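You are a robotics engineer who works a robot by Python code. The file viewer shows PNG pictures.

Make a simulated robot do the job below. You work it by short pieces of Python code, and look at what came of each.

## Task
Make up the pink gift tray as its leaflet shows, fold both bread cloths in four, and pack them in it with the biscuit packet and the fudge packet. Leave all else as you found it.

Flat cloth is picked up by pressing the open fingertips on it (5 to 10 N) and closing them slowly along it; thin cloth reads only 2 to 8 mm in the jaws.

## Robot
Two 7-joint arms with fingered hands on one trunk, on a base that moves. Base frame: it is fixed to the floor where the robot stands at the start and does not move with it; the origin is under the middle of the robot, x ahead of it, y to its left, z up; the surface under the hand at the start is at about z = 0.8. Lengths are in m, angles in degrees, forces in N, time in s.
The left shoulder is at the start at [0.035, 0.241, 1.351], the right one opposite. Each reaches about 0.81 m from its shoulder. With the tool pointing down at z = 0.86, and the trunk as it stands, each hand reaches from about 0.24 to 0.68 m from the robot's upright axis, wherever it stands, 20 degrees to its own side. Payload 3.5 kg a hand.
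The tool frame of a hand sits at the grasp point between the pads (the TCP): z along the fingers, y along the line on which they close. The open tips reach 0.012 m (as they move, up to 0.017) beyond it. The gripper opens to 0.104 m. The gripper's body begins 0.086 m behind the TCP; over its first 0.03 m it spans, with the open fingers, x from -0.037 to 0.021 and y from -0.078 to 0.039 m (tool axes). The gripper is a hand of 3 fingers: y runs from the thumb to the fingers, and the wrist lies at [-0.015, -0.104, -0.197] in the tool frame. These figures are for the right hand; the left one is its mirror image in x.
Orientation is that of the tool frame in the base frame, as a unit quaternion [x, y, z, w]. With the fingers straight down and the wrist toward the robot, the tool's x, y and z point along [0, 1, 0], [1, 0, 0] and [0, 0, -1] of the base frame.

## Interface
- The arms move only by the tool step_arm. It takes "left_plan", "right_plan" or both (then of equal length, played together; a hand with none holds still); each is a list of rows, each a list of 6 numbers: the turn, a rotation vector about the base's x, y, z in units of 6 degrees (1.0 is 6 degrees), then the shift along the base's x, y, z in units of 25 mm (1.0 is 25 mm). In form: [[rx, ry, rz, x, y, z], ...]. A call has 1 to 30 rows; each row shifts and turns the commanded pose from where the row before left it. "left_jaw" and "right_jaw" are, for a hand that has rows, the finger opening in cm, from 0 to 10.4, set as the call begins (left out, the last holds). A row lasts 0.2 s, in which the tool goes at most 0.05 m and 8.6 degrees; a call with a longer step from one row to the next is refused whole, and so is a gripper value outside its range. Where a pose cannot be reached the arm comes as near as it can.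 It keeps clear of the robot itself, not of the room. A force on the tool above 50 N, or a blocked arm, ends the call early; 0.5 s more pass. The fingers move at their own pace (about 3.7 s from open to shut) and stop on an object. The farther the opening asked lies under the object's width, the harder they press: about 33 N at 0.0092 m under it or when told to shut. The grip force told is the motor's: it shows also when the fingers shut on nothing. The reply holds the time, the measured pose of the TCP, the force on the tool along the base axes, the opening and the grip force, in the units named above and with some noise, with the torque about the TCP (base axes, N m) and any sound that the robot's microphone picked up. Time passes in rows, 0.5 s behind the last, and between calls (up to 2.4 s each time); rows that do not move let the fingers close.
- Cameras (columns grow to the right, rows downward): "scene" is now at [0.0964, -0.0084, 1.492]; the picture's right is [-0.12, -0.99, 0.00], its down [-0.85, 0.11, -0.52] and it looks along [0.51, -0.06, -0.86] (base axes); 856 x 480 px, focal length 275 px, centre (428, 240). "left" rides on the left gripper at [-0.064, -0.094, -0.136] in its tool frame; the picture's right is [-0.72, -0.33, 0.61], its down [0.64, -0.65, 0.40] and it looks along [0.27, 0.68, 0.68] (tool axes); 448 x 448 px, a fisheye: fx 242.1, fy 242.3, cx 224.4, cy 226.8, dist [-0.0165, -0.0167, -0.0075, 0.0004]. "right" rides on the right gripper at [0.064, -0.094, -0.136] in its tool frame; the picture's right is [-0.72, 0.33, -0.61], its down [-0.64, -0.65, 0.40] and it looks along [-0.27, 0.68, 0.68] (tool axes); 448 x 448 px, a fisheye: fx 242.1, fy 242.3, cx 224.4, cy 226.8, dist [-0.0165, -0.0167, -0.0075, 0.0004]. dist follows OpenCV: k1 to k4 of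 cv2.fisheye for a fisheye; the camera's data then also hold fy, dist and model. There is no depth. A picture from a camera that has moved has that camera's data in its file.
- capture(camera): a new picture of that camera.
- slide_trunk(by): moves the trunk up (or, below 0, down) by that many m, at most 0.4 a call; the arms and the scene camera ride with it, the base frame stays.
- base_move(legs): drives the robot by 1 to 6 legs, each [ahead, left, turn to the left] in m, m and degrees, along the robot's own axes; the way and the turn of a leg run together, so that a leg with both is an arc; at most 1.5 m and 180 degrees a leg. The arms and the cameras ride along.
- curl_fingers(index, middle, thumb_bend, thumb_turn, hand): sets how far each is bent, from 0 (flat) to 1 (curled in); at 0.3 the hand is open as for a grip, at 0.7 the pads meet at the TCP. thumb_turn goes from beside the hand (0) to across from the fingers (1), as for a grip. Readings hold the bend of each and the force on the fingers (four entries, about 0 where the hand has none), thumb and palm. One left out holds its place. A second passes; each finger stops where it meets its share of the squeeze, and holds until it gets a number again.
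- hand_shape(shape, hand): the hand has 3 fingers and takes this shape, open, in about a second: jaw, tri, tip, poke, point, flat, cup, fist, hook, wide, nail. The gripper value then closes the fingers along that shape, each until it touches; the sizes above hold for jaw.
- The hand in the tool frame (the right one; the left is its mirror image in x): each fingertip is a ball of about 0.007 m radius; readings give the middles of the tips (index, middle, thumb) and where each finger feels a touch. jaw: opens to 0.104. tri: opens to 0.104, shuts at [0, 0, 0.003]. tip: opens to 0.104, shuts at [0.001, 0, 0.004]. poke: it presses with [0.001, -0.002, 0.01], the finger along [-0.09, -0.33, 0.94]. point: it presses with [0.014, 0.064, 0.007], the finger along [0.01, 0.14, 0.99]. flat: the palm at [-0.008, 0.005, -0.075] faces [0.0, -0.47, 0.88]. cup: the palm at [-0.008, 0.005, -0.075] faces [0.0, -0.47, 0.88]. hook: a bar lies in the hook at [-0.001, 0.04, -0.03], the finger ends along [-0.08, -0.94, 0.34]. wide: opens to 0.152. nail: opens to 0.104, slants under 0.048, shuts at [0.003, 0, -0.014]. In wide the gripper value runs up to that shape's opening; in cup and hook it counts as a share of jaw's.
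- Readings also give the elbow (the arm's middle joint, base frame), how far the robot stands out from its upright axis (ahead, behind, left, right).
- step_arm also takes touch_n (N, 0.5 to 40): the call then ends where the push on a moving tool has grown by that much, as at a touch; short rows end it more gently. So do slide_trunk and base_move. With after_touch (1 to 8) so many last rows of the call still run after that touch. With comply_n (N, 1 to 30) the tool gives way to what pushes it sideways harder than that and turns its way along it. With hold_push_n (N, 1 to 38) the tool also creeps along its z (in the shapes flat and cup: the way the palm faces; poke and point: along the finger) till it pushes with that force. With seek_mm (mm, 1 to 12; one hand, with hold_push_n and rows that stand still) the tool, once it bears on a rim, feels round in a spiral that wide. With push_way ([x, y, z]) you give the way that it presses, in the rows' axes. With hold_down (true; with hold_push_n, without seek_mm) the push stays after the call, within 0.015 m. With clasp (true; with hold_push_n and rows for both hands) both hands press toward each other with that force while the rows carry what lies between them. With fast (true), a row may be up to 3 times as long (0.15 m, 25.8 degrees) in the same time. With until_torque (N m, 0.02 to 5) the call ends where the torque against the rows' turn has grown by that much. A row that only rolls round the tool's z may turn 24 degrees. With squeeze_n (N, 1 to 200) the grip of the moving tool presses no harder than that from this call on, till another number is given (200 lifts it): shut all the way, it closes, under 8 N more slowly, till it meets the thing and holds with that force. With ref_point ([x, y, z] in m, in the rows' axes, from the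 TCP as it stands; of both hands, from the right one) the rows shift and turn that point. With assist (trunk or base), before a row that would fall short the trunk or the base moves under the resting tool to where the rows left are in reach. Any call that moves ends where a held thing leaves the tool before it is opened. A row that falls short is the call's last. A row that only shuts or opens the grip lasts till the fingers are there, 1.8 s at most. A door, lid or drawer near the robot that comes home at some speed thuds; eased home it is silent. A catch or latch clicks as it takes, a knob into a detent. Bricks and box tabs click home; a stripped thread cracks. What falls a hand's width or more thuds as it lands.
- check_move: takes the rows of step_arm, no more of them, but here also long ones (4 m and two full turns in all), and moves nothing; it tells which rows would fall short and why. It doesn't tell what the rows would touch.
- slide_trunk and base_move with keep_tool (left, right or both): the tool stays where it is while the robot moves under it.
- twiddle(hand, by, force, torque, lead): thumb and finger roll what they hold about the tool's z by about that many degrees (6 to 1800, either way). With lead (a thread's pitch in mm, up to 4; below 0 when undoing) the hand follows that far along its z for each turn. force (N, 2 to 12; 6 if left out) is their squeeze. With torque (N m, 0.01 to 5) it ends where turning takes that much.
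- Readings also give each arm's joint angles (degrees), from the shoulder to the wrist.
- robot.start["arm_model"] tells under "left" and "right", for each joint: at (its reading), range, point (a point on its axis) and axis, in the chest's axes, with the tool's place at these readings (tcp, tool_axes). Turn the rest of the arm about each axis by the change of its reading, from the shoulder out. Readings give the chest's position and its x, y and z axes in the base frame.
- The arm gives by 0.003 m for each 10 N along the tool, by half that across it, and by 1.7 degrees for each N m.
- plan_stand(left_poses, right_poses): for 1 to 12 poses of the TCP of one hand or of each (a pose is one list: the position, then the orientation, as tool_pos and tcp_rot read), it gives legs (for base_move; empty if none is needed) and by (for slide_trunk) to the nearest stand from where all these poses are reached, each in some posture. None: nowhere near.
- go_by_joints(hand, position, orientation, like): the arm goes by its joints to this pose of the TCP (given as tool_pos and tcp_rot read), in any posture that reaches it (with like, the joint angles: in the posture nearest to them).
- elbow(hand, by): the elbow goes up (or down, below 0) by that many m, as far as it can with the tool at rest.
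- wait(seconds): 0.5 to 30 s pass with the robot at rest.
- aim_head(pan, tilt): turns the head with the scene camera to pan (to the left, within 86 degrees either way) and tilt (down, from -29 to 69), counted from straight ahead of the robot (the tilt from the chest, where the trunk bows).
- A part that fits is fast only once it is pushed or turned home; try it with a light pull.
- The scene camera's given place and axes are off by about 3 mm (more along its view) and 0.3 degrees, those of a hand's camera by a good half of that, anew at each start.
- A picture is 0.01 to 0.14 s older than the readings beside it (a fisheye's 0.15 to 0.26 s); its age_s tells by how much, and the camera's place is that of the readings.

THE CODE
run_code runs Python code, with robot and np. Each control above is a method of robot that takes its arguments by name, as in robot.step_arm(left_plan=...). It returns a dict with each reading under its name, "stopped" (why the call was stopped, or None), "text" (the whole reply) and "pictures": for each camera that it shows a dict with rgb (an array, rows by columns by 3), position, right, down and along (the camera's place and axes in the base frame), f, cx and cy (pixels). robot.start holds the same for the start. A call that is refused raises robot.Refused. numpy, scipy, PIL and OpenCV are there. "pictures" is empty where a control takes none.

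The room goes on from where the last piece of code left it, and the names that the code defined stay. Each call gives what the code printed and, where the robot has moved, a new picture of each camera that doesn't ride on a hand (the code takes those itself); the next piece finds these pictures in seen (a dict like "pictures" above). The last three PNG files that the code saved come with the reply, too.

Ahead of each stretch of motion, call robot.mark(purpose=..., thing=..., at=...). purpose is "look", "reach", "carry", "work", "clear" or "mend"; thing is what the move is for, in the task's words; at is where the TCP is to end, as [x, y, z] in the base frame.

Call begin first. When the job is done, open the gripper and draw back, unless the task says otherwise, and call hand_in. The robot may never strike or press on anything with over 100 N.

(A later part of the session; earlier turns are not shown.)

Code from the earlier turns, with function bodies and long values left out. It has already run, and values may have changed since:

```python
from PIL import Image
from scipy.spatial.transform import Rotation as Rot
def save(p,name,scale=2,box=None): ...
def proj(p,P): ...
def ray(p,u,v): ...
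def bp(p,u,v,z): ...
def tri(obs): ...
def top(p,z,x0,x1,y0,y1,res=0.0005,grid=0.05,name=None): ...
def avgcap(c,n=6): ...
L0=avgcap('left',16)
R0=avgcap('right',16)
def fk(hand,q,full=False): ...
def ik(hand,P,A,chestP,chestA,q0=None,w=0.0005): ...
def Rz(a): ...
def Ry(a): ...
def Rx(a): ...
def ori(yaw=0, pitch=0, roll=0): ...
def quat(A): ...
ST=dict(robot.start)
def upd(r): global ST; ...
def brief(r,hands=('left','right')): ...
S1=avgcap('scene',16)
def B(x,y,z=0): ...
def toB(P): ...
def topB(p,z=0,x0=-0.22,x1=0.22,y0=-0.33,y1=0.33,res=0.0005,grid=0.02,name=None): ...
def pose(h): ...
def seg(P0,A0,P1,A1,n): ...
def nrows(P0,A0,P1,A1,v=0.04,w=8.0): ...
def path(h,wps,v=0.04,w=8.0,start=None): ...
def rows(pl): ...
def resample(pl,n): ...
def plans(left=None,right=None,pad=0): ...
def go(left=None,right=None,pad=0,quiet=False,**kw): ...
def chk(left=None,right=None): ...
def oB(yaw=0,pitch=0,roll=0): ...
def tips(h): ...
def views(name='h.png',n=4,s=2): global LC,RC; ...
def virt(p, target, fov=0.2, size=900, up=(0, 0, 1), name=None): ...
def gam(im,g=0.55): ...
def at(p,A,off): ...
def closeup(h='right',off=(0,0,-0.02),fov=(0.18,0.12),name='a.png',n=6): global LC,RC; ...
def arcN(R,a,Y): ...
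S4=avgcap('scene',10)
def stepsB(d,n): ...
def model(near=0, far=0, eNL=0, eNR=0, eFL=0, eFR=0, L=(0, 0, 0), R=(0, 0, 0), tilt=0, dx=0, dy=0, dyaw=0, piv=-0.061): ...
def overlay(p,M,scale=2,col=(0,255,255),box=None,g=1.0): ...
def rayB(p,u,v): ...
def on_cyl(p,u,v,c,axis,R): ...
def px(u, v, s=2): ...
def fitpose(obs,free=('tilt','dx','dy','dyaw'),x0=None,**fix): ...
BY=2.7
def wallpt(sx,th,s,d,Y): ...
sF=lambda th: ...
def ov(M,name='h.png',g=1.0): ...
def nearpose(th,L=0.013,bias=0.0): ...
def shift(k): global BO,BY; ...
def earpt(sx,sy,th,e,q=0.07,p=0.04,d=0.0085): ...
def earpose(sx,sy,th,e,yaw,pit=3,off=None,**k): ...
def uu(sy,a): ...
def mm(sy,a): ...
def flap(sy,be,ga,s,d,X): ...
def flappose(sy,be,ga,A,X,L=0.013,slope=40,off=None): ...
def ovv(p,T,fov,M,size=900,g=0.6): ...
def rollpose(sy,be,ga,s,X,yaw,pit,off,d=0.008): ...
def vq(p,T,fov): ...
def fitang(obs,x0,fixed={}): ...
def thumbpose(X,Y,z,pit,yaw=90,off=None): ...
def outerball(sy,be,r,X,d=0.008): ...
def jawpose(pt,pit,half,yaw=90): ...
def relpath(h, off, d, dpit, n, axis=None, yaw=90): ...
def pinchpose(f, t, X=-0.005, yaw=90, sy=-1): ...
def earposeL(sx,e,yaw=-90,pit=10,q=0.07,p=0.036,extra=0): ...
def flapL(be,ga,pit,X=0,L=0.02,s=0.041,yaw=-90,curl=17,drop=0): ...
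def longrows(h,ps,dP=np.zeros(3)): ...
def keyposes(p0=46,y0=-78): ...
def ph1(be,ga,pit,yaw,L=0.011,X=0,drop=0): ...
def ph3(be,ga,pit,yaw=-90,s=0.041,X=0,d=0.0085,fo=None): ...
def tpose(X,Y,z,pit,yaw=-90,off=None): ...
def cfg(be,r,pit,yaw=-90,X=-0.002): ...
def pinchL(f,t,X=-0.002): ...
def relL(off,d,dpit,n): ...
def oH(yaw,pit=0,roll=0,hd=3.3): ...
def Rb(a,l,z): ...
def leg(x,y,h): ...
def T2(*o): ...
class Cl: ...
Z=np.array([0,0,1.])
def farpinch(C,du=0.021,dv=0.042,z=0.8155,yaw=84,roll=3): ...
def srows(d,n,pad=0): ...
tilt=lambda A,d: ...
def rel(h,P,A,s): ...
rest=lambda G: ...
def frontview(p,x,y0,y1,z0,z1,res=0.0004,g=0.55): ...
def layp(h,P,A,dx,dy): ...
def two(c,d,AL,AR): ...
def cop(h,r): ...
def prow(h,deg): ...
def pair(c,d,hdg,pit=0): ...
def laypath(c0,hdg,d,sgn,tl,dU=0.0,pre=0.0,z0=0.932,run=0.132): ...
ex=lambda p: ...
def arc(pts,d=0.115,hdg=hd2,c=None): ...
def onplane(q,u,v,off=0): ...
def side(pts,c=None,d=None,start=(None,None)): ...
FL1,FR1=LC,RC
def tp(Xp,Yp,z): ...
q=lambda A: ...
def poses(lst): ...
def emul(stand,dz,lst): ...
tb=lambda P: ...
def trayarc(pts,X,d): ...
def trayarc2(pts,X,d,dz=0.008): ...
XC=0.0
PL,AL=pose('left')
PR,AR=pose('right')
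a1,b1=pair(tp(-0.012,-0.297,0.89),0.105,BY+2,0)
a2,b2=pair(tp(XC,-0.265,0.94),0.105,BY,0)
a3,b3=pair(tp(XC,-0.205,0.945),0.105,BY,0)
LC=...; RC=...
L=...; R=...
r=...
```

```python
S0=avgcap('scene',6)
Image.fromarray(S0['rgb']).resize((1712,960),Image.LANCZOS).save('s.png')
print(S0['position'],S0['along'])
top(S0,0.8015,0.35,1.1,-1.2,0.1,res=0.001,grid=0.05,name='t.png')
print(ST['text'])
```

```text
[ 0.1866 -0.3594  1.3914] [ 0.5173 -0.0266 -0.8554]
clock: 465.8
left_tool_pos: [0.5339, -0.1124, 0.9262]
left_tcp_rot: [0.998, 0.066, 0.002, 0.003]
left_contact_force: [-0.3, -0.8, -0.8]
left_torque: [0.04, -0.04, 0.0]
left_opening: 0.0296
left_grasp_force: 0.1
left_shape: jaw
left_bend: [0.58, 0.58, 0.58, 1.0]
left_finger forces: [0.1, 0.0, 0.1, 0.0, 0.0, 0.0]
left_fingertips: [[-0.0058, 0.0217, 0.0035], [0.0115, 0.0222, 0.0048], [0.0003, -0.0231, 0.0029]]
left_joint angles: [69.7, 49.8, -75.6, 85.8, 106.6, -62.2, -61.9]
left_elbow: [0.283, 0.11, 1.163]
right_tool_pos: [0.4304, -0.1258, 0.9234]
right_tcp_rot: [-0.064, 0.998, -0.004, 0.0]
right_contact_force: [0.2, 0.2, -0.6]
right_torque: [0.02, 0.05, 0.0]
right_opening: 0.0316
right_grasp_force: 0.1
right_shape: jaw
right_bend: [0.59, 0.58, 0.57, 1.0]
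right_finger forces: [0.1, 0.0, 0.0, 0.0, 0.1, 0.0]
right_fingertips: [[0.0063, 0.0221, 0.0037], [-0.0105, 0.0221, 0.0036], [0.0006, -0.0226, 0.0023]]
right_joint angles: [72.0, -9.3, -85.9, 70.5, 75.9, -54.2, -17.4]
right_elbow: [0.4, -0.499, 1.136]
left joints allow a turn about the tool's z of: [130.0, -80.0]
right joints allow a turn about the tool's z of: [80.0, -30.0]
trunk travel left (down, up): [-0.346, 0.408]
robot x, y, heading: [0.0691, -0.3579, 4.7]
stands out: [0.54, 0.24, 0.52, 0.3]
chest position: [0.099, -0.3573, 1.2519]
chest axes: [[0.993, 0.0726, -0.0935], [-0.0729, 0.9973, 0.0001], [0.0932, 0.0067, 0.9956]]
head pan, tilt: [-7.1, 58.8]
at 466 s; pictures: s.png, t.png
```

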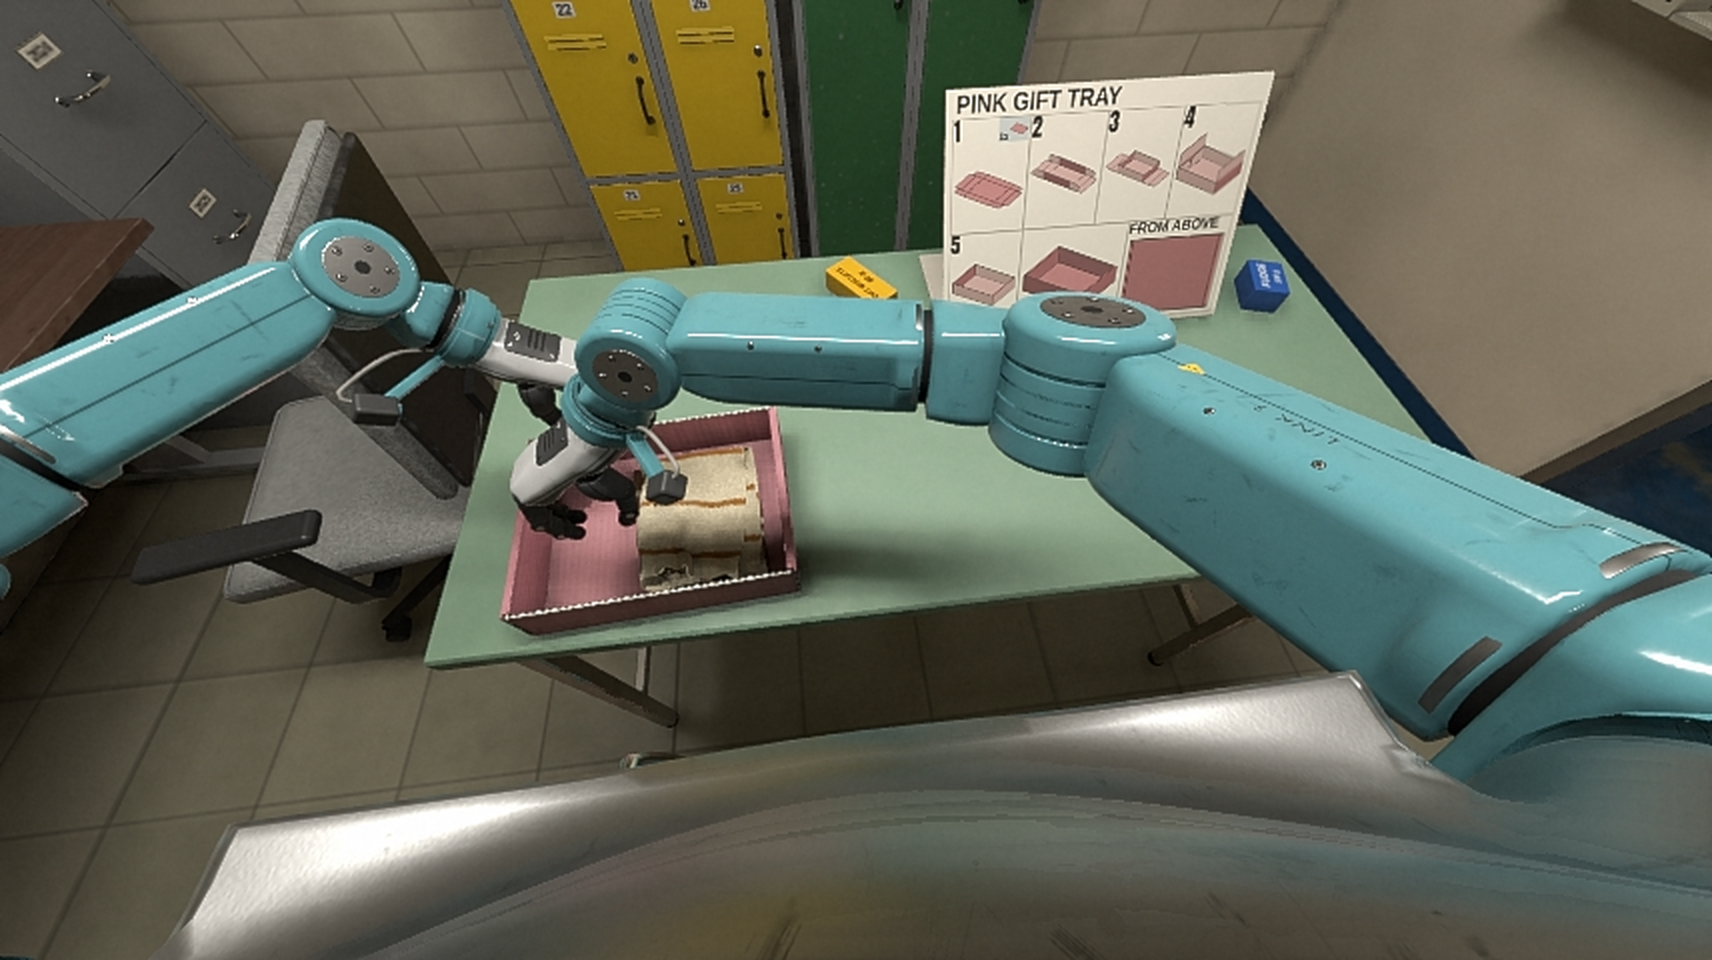

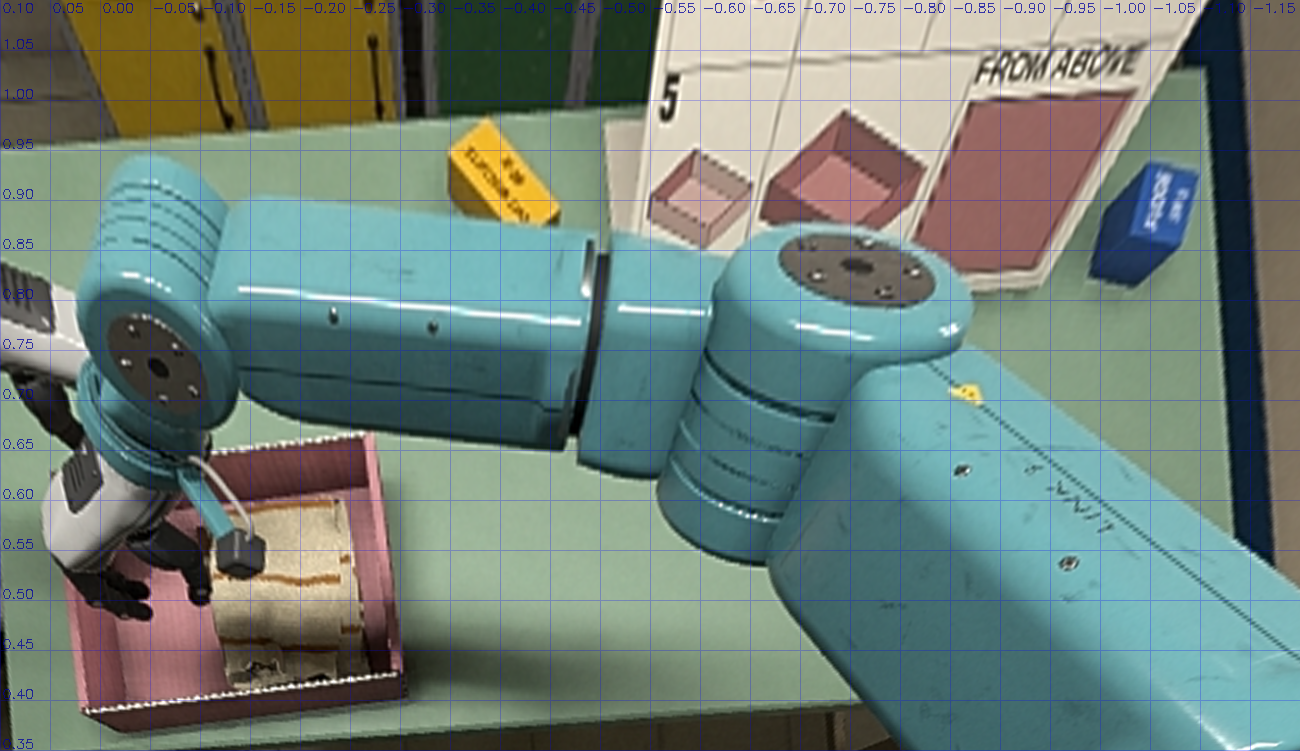

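```python
names=[k for k,v in globals().items() if isinstance(v,dict) and 'rgb' in v and 'position' in v]
for k in names:
    v=globals()[k]
    out=[]
    for T in [(0.87,-0.40,0.82),(0.845,-1.015,0.82)]:
        uv=proj(v,np.array(T));d=np.array(T)-v['position'];
        ok=(d@v['along']>0.2*np.linalg.norm(d)) and 0<uv[0]<v['rgb'].shape[1] and 0<uv[1]<v['rgb'].shape[0]
        out.append((np.round(uv).tolist(),round(float(np.linalg.norm(d)),2)) if ok else None)
    if any(out): print(k,v['rgb'].shape[:2],np.round(v['position'],2),out)
```

```text
L0 (448, 448) [ 0.25 -0.06  1.14] [([306.0, 58.0], 0.77), ([396.0, 11.0], 1.17)]
R0 (448, 448) [ 0.32 -0.22  1.16] [([261.0, 186.0], 0.67), ([361.0, 303.0], 1.01)]
S0 (480, 856) [ 0.19 -0.36  1.39] [([430.0, 146.0], 0.89), ([629.0, 144.0], 1.09)]
S1 (480, 856) [ 0.24 -0.21  1.39] [([479.0, 155.0], 0.87), ([682.0, 152.0], 1.16)]
LC (448, 448) [ 0.46 -0.03  1.06] [([124.0, 248.0], 0.61), ([140.0, 131.0], 1.09)]
S2 (480, 856) [ 0.24 -0.21  1.39] [([479.0, 155.0], 0.87), ([682.0, 152.0], 1.16)]
S3 (480, 856) [ 0.24 -0.21  1.39] [([479.0, 155.0], 0.87), ([682.0, 152.0], 1.16)]
S4 (480, 856) [ 0.08 -0.22  1.39] [([469.0, 123.0], 0.99), ([655.0, 120.0], 1.24)]
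S5 (480, 856) [ 0.08 -0.22  1.39] [([469.0, 123.0], 0.99), ([655.0, 120.0], 1.24)]
qa (900, 900) [0.33 0.04 0.88] [None, ([230.0, 416.0], 1.17)]
S (480, 856) [ 0.08 -0.22  1.39] [([469.0, 123.0], 0.99), ([654.0, 121.0], 1.25)]
SC (480, 856) [ 0.19 -0.36  1.39] [([430.0, 146.0], 0.89), ([629.0, 144.0], 1.09)]
FL1 (448, 448) [ 0.6  -0.92  1.12] [([118.0, 323.0], 0.66), ([341.0, 158.0], 0.4)]
FR1 (448, 448) [ 0.6  -1.    1.12] [([22.0, 47.0], 0.72), ([168.0, 214.0], 0.38)]
at 466 s; pictures: none, as the robot has not moved
```

```python
Tb=np.array([0.87,-0.40,0.82]);Tf=np.array([0.845,-1.015,0.82])
QB=[virt(p,Tb,0.2,600) for p in (S0,S1,S4,R0,FL1,L0)]
QF=[virt(p,Tf,0.2,600) for p in (S0,S1,S4,R0,FL1,FR1)]
def tile(Q,name,nc=3):
    ims=[q['rgb'] for q in Q]
    while len(ims)%nc: ims.append(np.zeros_like(ims[0]))
    Image.fromarray(np.vstack([np.hstack(ims[i:i+nc]) for i in range(0,len(ims),nc)])).save(name)
tile(QB,'b.png');tile(QF,'f.png')
```

```text
at 466 s; pictures: b.png, f.png
```

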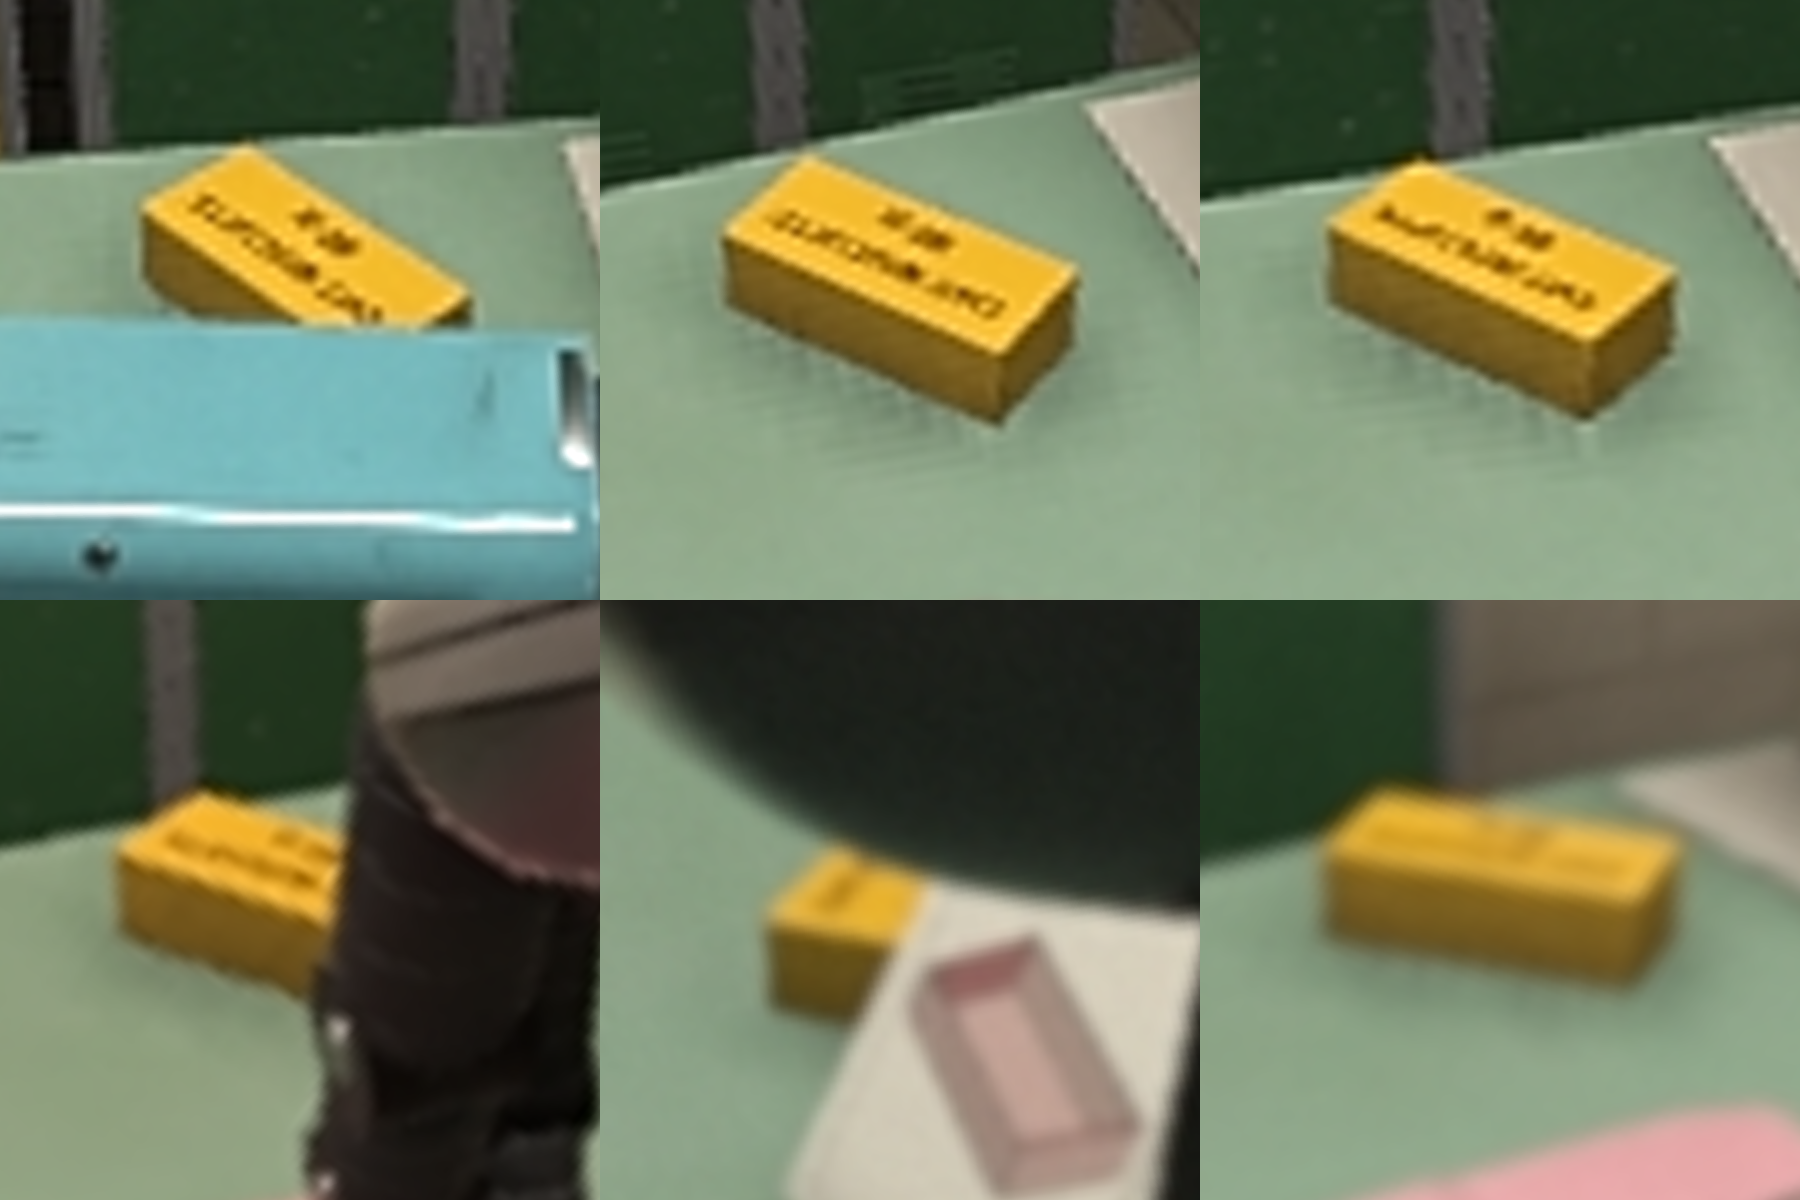

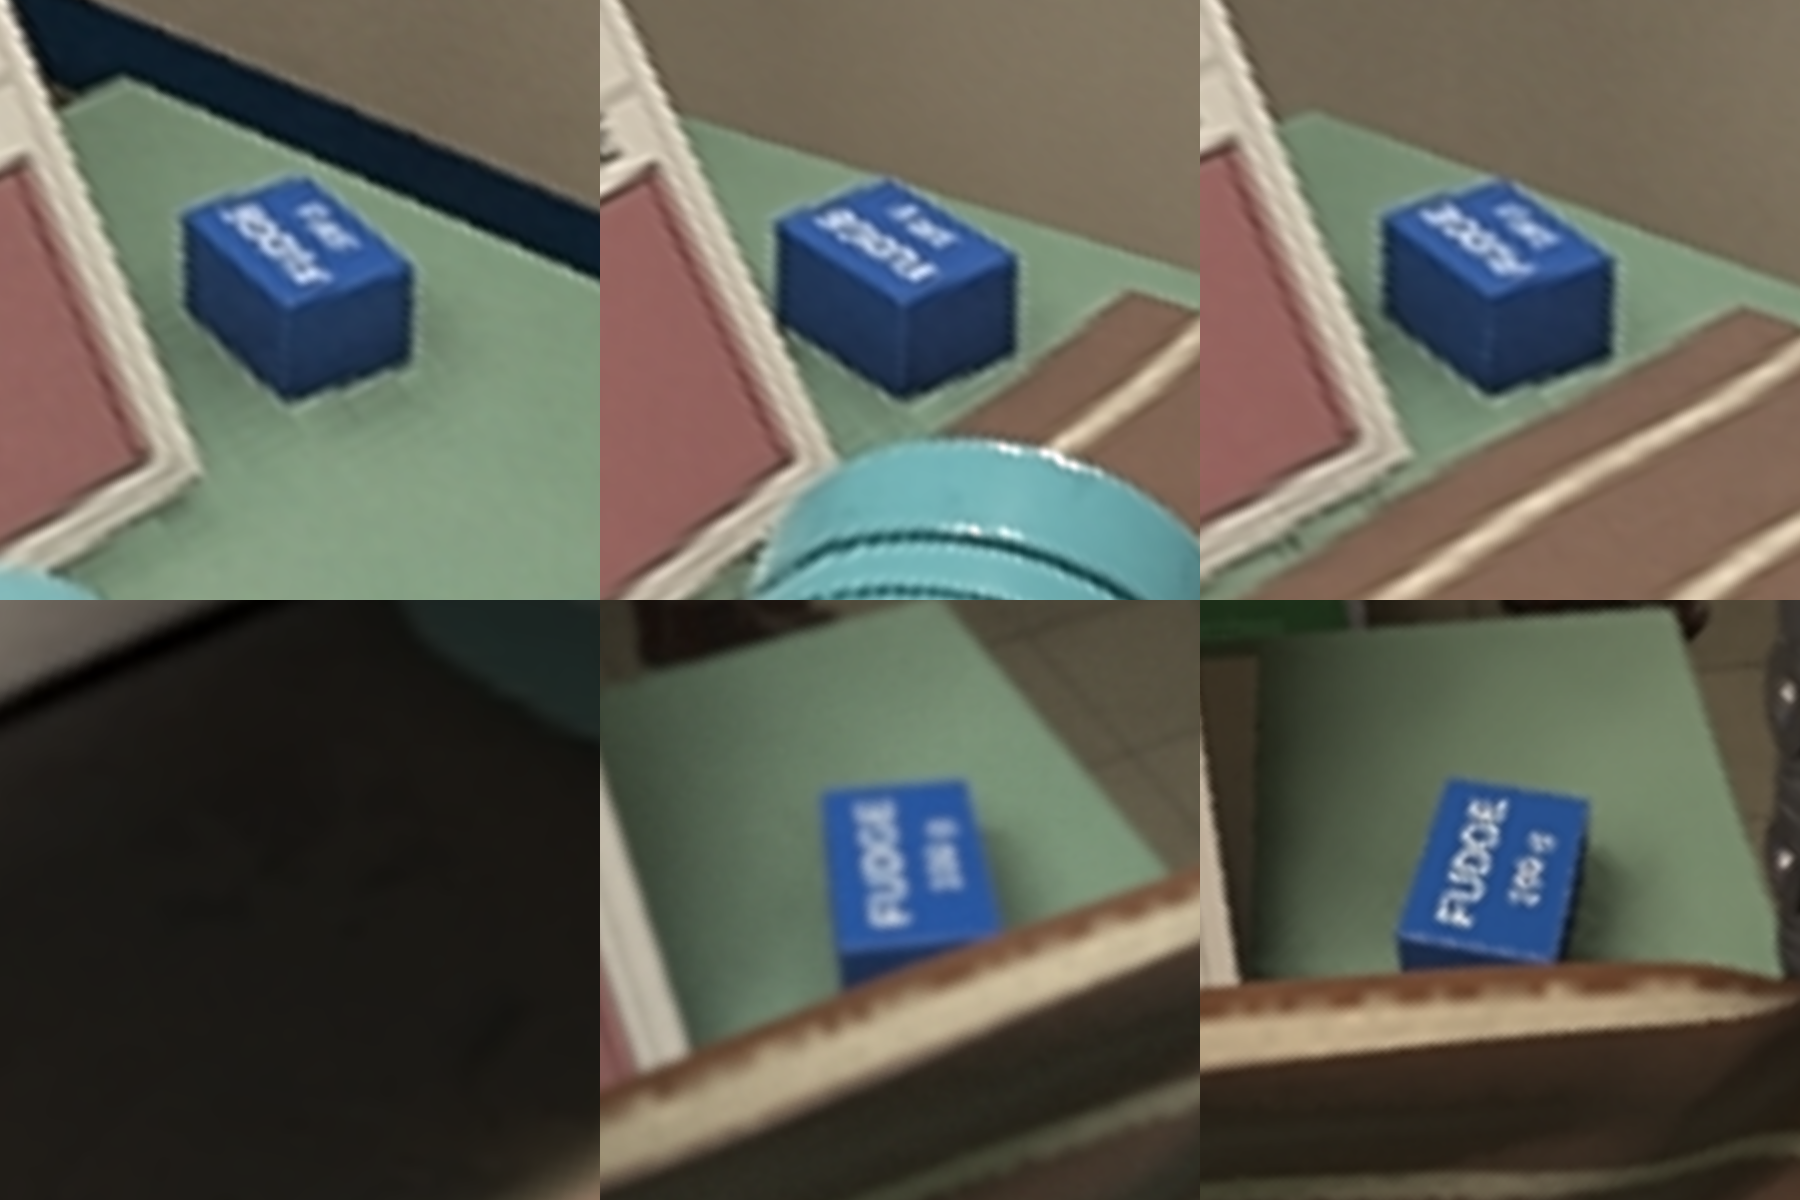

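```python
from scipy.optimize import least_squares
ZT=0.8015
def corner(b,sx,sy,t):
    return np.array([b[0],b[1],ZT])+Rz(b[2])@np.array([sx*b[3]/2,sy*b[4]/2,t*b[5]])
def fitbox(obs,b0):
    def res(b):
        o=[]
        for q,s,u,v in obs:
            o+=list(proj(q,corner(b,*s))-np.array([u%600,v%600]))
        return np.array(o)
    s=least_squares(res,b0,x_scale=[.01,.01,1,.01,.01,.01]);return s.x,np.sqrt(np.mean(s.fun**2))
ks=[(1,1,1),(1,-1,1),(-1,-1,1),(-1,1,1),(1,1,0),(-1,1,0),(-1,-1,0)]
mk=lambda q,l:[(q,k,*p) for k,p in zip(ks,l) if p is not None]
oS1=mk(QB[1],[(722,233),(808,156),(1080,270),(1003,355),(725,303),(998,427),(1074,343)])
oS4=mk(QB[2],[(1326,226),(1418,158),(1678,272),(1591,342),(1331,299),(1588,421),(1673,348)])
oL0=mk(QB[5],[(1322,850),(1381,790),(1682,836),(1641,897),(1325,935),(1630,990),(1676,925)])
oR0=mk(QB[3],[(117,848),(201,790),None,None,(121,934),None,None])
oFL=mk(QB[4],[None,None,None,(765,917),None,(773,1003),None])
b0=[0.87,-0.4,45,.1,.045,.035]
for n,o in [('S1',oS1),('S4',oS4),('L0',oL0),('hand',oL0+oR0+oFL),('all',oS1+oS4+oL0+oR0+oFL)]:
    b,e=fitbox(o,b0);print('bis',n,np.round(b,4),round(e,1))
BIS=b
fS0=mk(QF[0],[(182,213),(303,175),(414,263),(288,308),(185,303),(289,403),(411,360)])
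fS1=mk(QF[1],[(777,220),(888,178),(1018,256),(903,305),(779,318),(903,400),(1016,352)])
fL=mk(QF[4],[(821,789),(966,779),(1001,935),(839,954)])
fR=mk(QF[5],[(1449,778),(1590,800),(1558,960),(1398,935)])
b0=[0.845,-1.015,-13,.07,.05,.04]
for n,o in [('S0',fS0),('S1',fS1),('hand',fL+fR),('all',fS0+fS1+fL+fR)]:
    b,e=fitbox(o,b0);print('fud',n,np.round(b,4),round(e,1))
FUD=b
Ql=[virt(p,(0.87,-0.94,0.92),0.45,900) for p in (S0,FL1)]
tile(Ql,'l.png',2)
Qm=[virt(p,(0.87,-0.52,0.92),0.45,900) for p in (S1,L0)]
tile(Qm,'m.png',2)
```

```text
bis S1 [ 8.79100e-01 -4.02600e-01  3.94179e+01  1.10400e-01  4.95000e-02
  3.18000e-02] 1.1
bis S4 [ 8.81700e-01 -4.02800e-01  3.92326e+01  1.10400e-01  4.94000e-02
  3.15000e-02] 1.5
bis L0 [ 8.82800e-01 -4.08100e-01  4.06051e+01  1.10200e-01  5.23000e-02
  3.31000e-02] 2.5
bis hand [ 8.74600e-01 -4.02700e-01  4.19235e+01  1.09400e-01  5.41000e-02
  3.54000e-02] 7.1
bis all [ 8.76500e-01 -4.02300e-01  3.99903e+01  1.09900e-01  5.08000e-02
  3.45000e-02] 6.3
fud S0 [  0.8525  -1.0207 -13.7571   0.0702   0.048    0.0368] 1.4
fud S1 [  0.8513  -1.0211 -14.8354   0.0693   0.0482   0.037 ] 1.5
fud hand [  0.8384  -1.0145 -14.2253   0.0675   0.0481   0.0449] 1.7
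fud all [  0.8478  -1.0171 -14.2833   0.0692   0.0485   0.0379] 6.0
at 466 s; pictures: l.png, m.png
```

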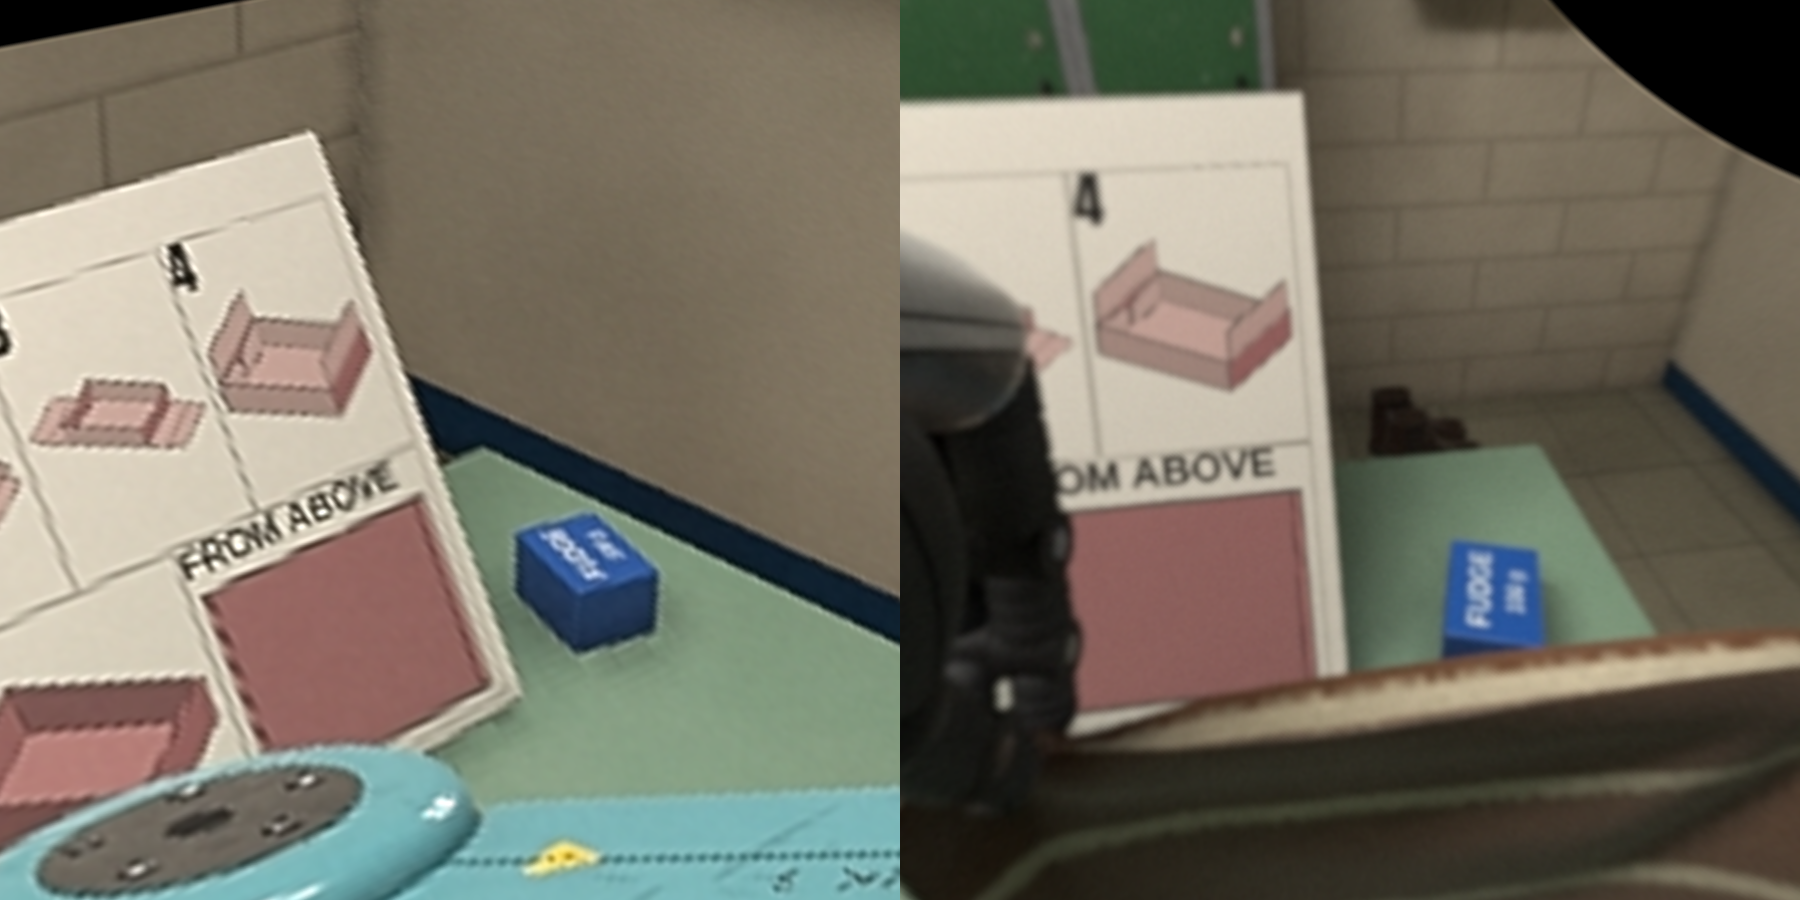

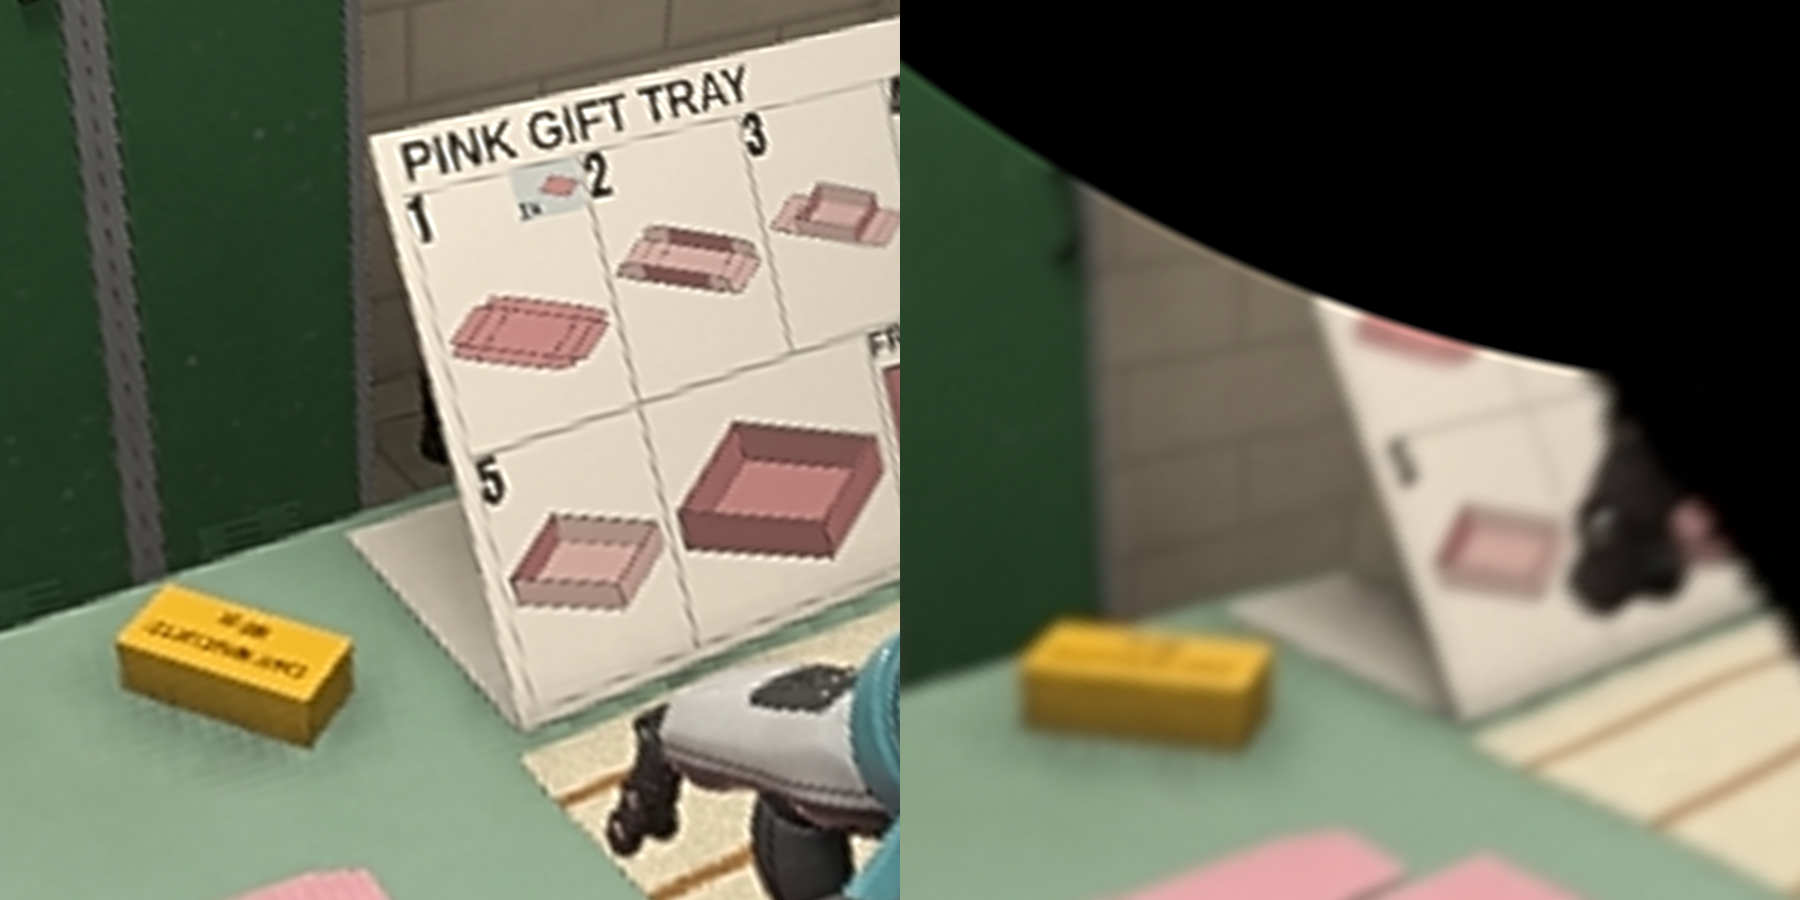

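```python
BIS=np.array([0.875,-0.402,39.5,0.11,0.05,0.032]);FUD=np.array([0.845,-1.017,-14.2,0.07,0.048,0.037])
print('leaf TR',T2((Ql[0],312,130),(Ql[1],403,93)),'BR',bp(Ql[0],520,697,ZT),'BL',bp(Qm[0],525,731,ZT),bp(Qm[1],565,720,ZT),'foot L',bp(Qm[0],347,538,ZT))
print('wall',bp(S0,1246/2,215/2,0),bp(S0,1490/2,480/2,0))
for stand in [(0.165,-0.72,3.7),(0.162,-0.68,3.7),(0.168,-0.76,3.7)]:
  for rl,rr in [(0,0),(15,-15),(25,-25),(35,-35)]:
    GL=(np.array([BIS[0],BIS[1],0.82]),ori(BIS[2]-90,0,rl));GR=(np.array([FUD[0],FUD[1],0.822]),ori(FUD[2]+90,0,rr))
    a=emul(stand,0,[((GL[0]+[-.05,0,.1],GL[1]),None),(GL,None)])
    b=emul(stand,0,[(None,(GR[0]+[-.05,0,.1],GR[1])),(None,GR)])
    print(stand,rl,'\n  L',a,'\n  R',b)
```

```text
leaf TR [ 0.95674151 -0.92469938  1.0672149 ] BR [ 0.8133015  -0.93848246  0.8015    ] BL [ 0.78500092 -0.52001467  0.8015    ] [ 0.78800903 -0.52810386  0.8015    ] foot L [ 0.97324567 -0.50422862  0.8015    ]
wall [ 2.23844433 -2.09904693  0.        ] [ 0.93123858 -2.27773382  0.        ]
(0.165, -0.72, 3.7) 0 
  L ['left hand would fall short: row 1, 2 (row 1: the arm is stretched; short by 0.035 m and 5.0 degrees; the last pose is in reach with the trunk moved by'] 
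  R ['right hand would fall short: row 1, 2 (row 1: the arm is stretched; short by 0.016 m and 1.0 degrees; the last pose is in reach with the trunk moved b']
(0.165, -0.72, 3.7) 15 
  L ['left hand would fall short: row 2 (row 2: the arm is stretched; short by 0.081 m and 0.0 degrees; the last pose is in reach with the trunk moved by -0'] 
  R ['right hand would fall short: row 2 (row 2: the arm is stretched; short by 0.053 m and 0.0 degrees; the last pose is in reach with the trunk moved by -']
(0.165, -0.72, 3.7) 25 
  L ['left hand would fall short: row 2 (row 2: the arm is stretched; short by 0.044 m and 0.0 degrees; the last pose is in reach with the trunk moved by -0'] 
  R ['right hand would fall short: row 2 (row 2: the arm is stretched; short by 0.014 m and 0.0 degrees; the last pose is in reach with the trunk moved by -']
(0.165, -0.72, 3.7) 35 
  L ['left hand would fall short: row 2 (row 2: the arm is stretched; short by 0.019 m and 0.0 degrees; the last pose is in reach with the trunk moved by -0'] 
  R ['every row is in reach']
(0.162, -0.68, 3.7) 0 
  L ['left hand would fall short: row 1, 2 (row 1: the arm is stretched; short by 0.026 m and 4.0 degrees; the last pose is in reach with the trunk moved by'] 
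  R ['right hand would fall short: row 1, 2 (row 1: the arm is stretched; short by 0.04 m and 1.0 degrees; the last pose is in reach with the trunk moved by']
(0.162, -0.68, 3.7) 15 
  L ['left hand would fall short: row 2 (row 2: the arm is stretched; short by 0.073 m and 0.0 degrees; the last pose is in reach with the trunk moved by -0'] 
  R ['right hand would fall short: row 2 (row 2: the arm is stretched; short by 0.074 m and 0.0 degrees; the last pose is in reach with the trunk moved by -']
(0.162, -0.68, 3.7) 25 
  L ['left hand would fall short: row 2 (row 2: the arm is stretched; short by 0.04 m and 0.0 degrees; the last pose is in reach with the trunk moved by -0.'] 
  R ['right hand would fall short: row 2 (row 2: the arm is stretched; short by 0.033 m and 0.0 degrees; the last pose is in reach with the trunk moved by -']
(0.162, -0.68, 3.7) 35 
  L ['left hand would fall short: row 2 (row 2: the arm is stretched; short by 0.017 m and 0.0 degrees; the last pose is in reach with the trunk moved by -0'] 
  R ['right hand would fall short: row 2 (row 2: the arm is stretched; short by 0.004 m and 0.0 degrees; the last pose is in reach with the trunk moved by -']
(0.168, -0.76, 3.7) 0 
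  L ['left hand would fall short: row 1, 2 (row 1: the arm is stretched; short by 0.049 m and 7.0 degrees; the last pose is in reach with the trunk moved by'] 
  R ['right hand would fall short: row 2 (row 2: the arm is stretched; short by 0.108 m and 0.0 degrees; the last pose is in reach with the trunk moved by -']
(0.168, -0.76, 3.7) 15 
  L ['left hand would fall short: row 2 (row 2: the arm is stretched; short by 0.091 m and 0.0 degrees; the last pose is in reach with the trunk moved by -0'] 
  R ['right hand would fall short: row 2 (row 2: the arm is stretched; short by 0.036 m and 0.0 degrees; the last pose is in reach with the trunk moved by -']
(0.168, -0.76, 3.7) 25 
  L ['left hand would fall short: row 2 (row 2: the arm is stretched; short by 0.053 m and 0.0 degrees; the last pose is in reach with the trunk moved by -0'] 
  R ['every row is in reach']
(0.168, -0.76, 3.7) 35 
  L ['left hand would fall short: row 2 (row 2: the arm is stretched; short by 0.025 m and 0.0 degrees; the last pose is in reach with the trunk moved by -0'] 
  R ['every row is in reach']
at 466 s; pictures: scene
```

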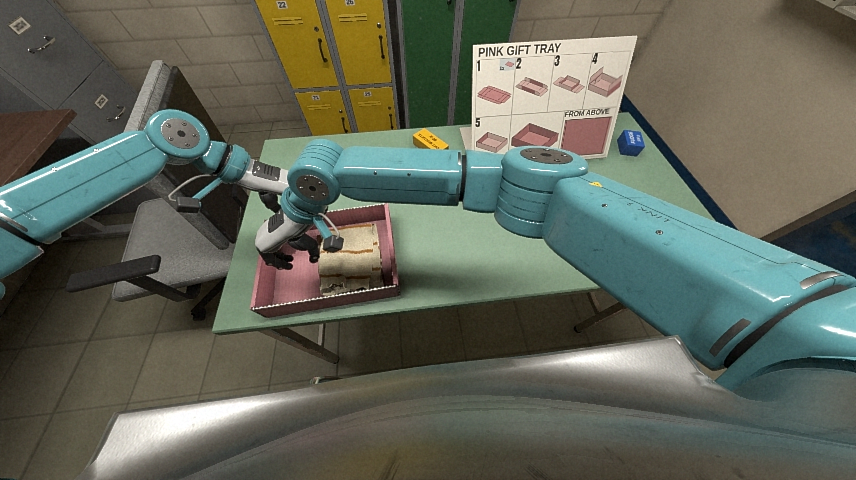

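```python
for k in ['chest position','chest axes','stands out','trunk travel left (down, up)']: print(k,robot.start[k])
def emul2(stand,dz,lst):
    bx,by,bh=ST['robot x, y, heading'];Rm=Rz(bh-stand[2]);o=np.array([stand[0],stand[1],0]);c=np.array([bx,by,0])
    m=lambda P,A:(c+Rm@(P-o)-Z*dz,Rm@A)
    l=[m(*a) if a is not None else None for a,b in lst];r_=[m(*b) if b is not None else None for a,b in lst]
    kw={}
    if l[0] is not None: kw['left_plan']=longrows('left',l)
    if r_[0] is not None: kw['right_plan']=longrows('right',r_)
    t=robot.check_move(**kw)['text'];return [x[:330] for x in t.split('\n') if 'fingertips' not in x]
stand=(0.165,-0.72,3.7)
for rl,rr in [(15,-15),(25,-25),(30,-30)]:
    GL=(np.array([BIS[0],BIS[1],0.82]),ori(BIS[2]-90,0,rl));GR=(np.array([FUD[0],FUD[1],0.822]),ori(FUD[2]+90,0,rr))
    print(rl,emul2(stand,0,[((GL[0]+[-.05,0,.1],GL[1]),None),(GL,None)]))
    print(rr,emul2(stand,0,[(None,(GR[0]+[-.05,0,.1],GR[1])),(None,GR)]))
    f=lambda G:list(G[0])+list(Rot.from_matrix(G[1]).as_quat())
    r=robot.plan_stand(left_poses=[f(GL)],right_poses=[f(GR)]);print(r['text'] if r else r)
am=robot.start['arm_model']['left']
print(am)
```

```text
chest position [0.0146, -0.0, 1.3516]
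chest axes [[0.9992, 0.0, -0.0407], [0.0, 1.0, 0.0], [0.0407, 0.0, 0.9992]]
stands out [0.48, 0.24, 0.3, 0.47]
trunk travel left (down, up) [-0.446, 0.308]
15 ['left hand would fall short: row 2 (row 2: the arm is stretched; short by 0.081 m and 0.0 degrees; the last pose is in reach with the trunk moved by -0.2 m; with assist the robot looks for a place from which the rows are in reach)']
-15 ['right hand would fall short: row 2 (row 2: the arm is stretched; short by 0.053 m and 0.0 degrees; the last pose is in reach with the trunk moved by -0.15 m; with assist the robot looks for a place from which the rows are in reach)']
legs: [[0.225, -0.3, 0.0]]
by: -0.1
25 ['left hand would fall short: row 2 (row 2: the arm is stretched; short by 0.044 m and 0.0 degrees; the last pose is in reach with the trunk moved by -0.15 m; with assist the robot looks for a place from which the rows are in reach)']
-25 ['right hand would fall short: row 2 (row 2: the arm is stretched; short by 0.014 m and 0.0 degrees; the last pose is in reach with the trunk moved by -0.1 m; with assist the robot looks for a place from which the rows are in reach)']
legs: [[0.225, -0.3, 0.0]]
by: -0.1
30 ['left hand would fall short: row 2 (row 2: the arm is stretched; short by 0.03 m and 0.0 degrees; the last pose is in reach with the trunk moved by -0.15 m; with assist the robot looks for a place from which the rows are in reach)']
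-30 ['every row is in reach']
legs: [[0.225, -0.3, 0.0]]
by: -0.1
{'at': [9.32, -2.33, -48.71, 120.29, -23.89, -99.94, 39.69], 'range': [[-66.0, 170.0], [-23.0, 147.0], [-147.0, 147.0], [2.0, 144.0], [-164.0, 164.0], [-115.0, 115.0], [-172.0, 172.0]], 'point': [[0.02, 0.1735, 0.0], [0.02, 0.2405, 0.0], [0.0346, 0.2368, -0.0892], [0.0874, 0.2067, -0.2934], [0.1432, 0.1389, -0.2611], [0.2334, 0.02, -0.1445], [0.2683, 0.02, -0.187]], 'axis': [[0.0, -1.0, 0.0], [0.9868, 0.0, 0.162], [-0.1619, 0.0406, 0.986], [-0.7457, -0.6594, -0.0953], [-0.4764, 0.6277, -0.6156], [-0.4933, -0.7704, -0.4039], [-0.6346, 0.0012, 0.7728]], 'slides': [False, False, False, False, False, False, False], 'tcp': [0.346, 0.0046, -0.3372], 'tool_axes': [[-0.0003, 1.0, -0.0018], [0.9991, 0.0004, 0.0418], [0.0418, -0.0018, -0.9991]]}
at 466 s; pictures: scene
```

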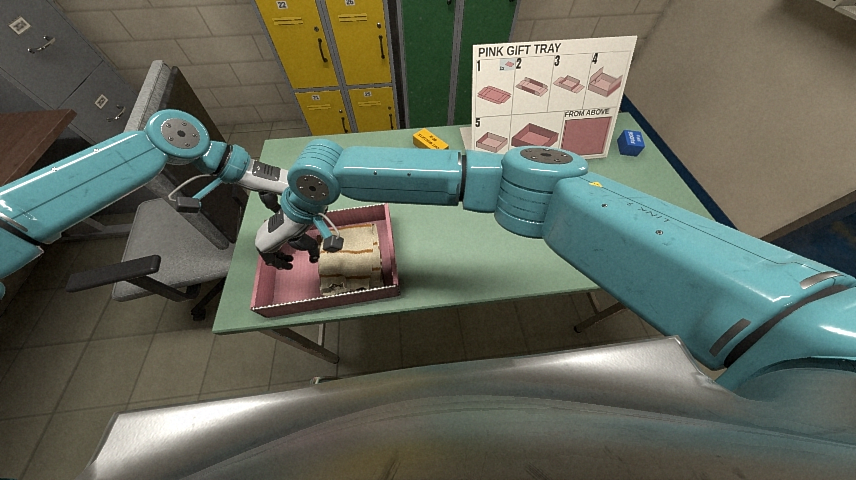

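```python
views()
for k in ['L0','R0','FL1','FR1']:
    print(k,np.round(globals()[k]['along'],2))
print(LC['along'],RC['along'])
```

```text
L0 [ 0.69  0.27 -0.68]
R0 [ 0.68 -0.27 -0.68]
FL1 [ 0.66  0.31 -0.68]
FR1 [ 0.7  -0.23 -0.68]
[ 0.3604 -0.6448 -0.674 ] [ 0.1811  0.7071 -0.6835]
at 466 s; pictures: h.png
```

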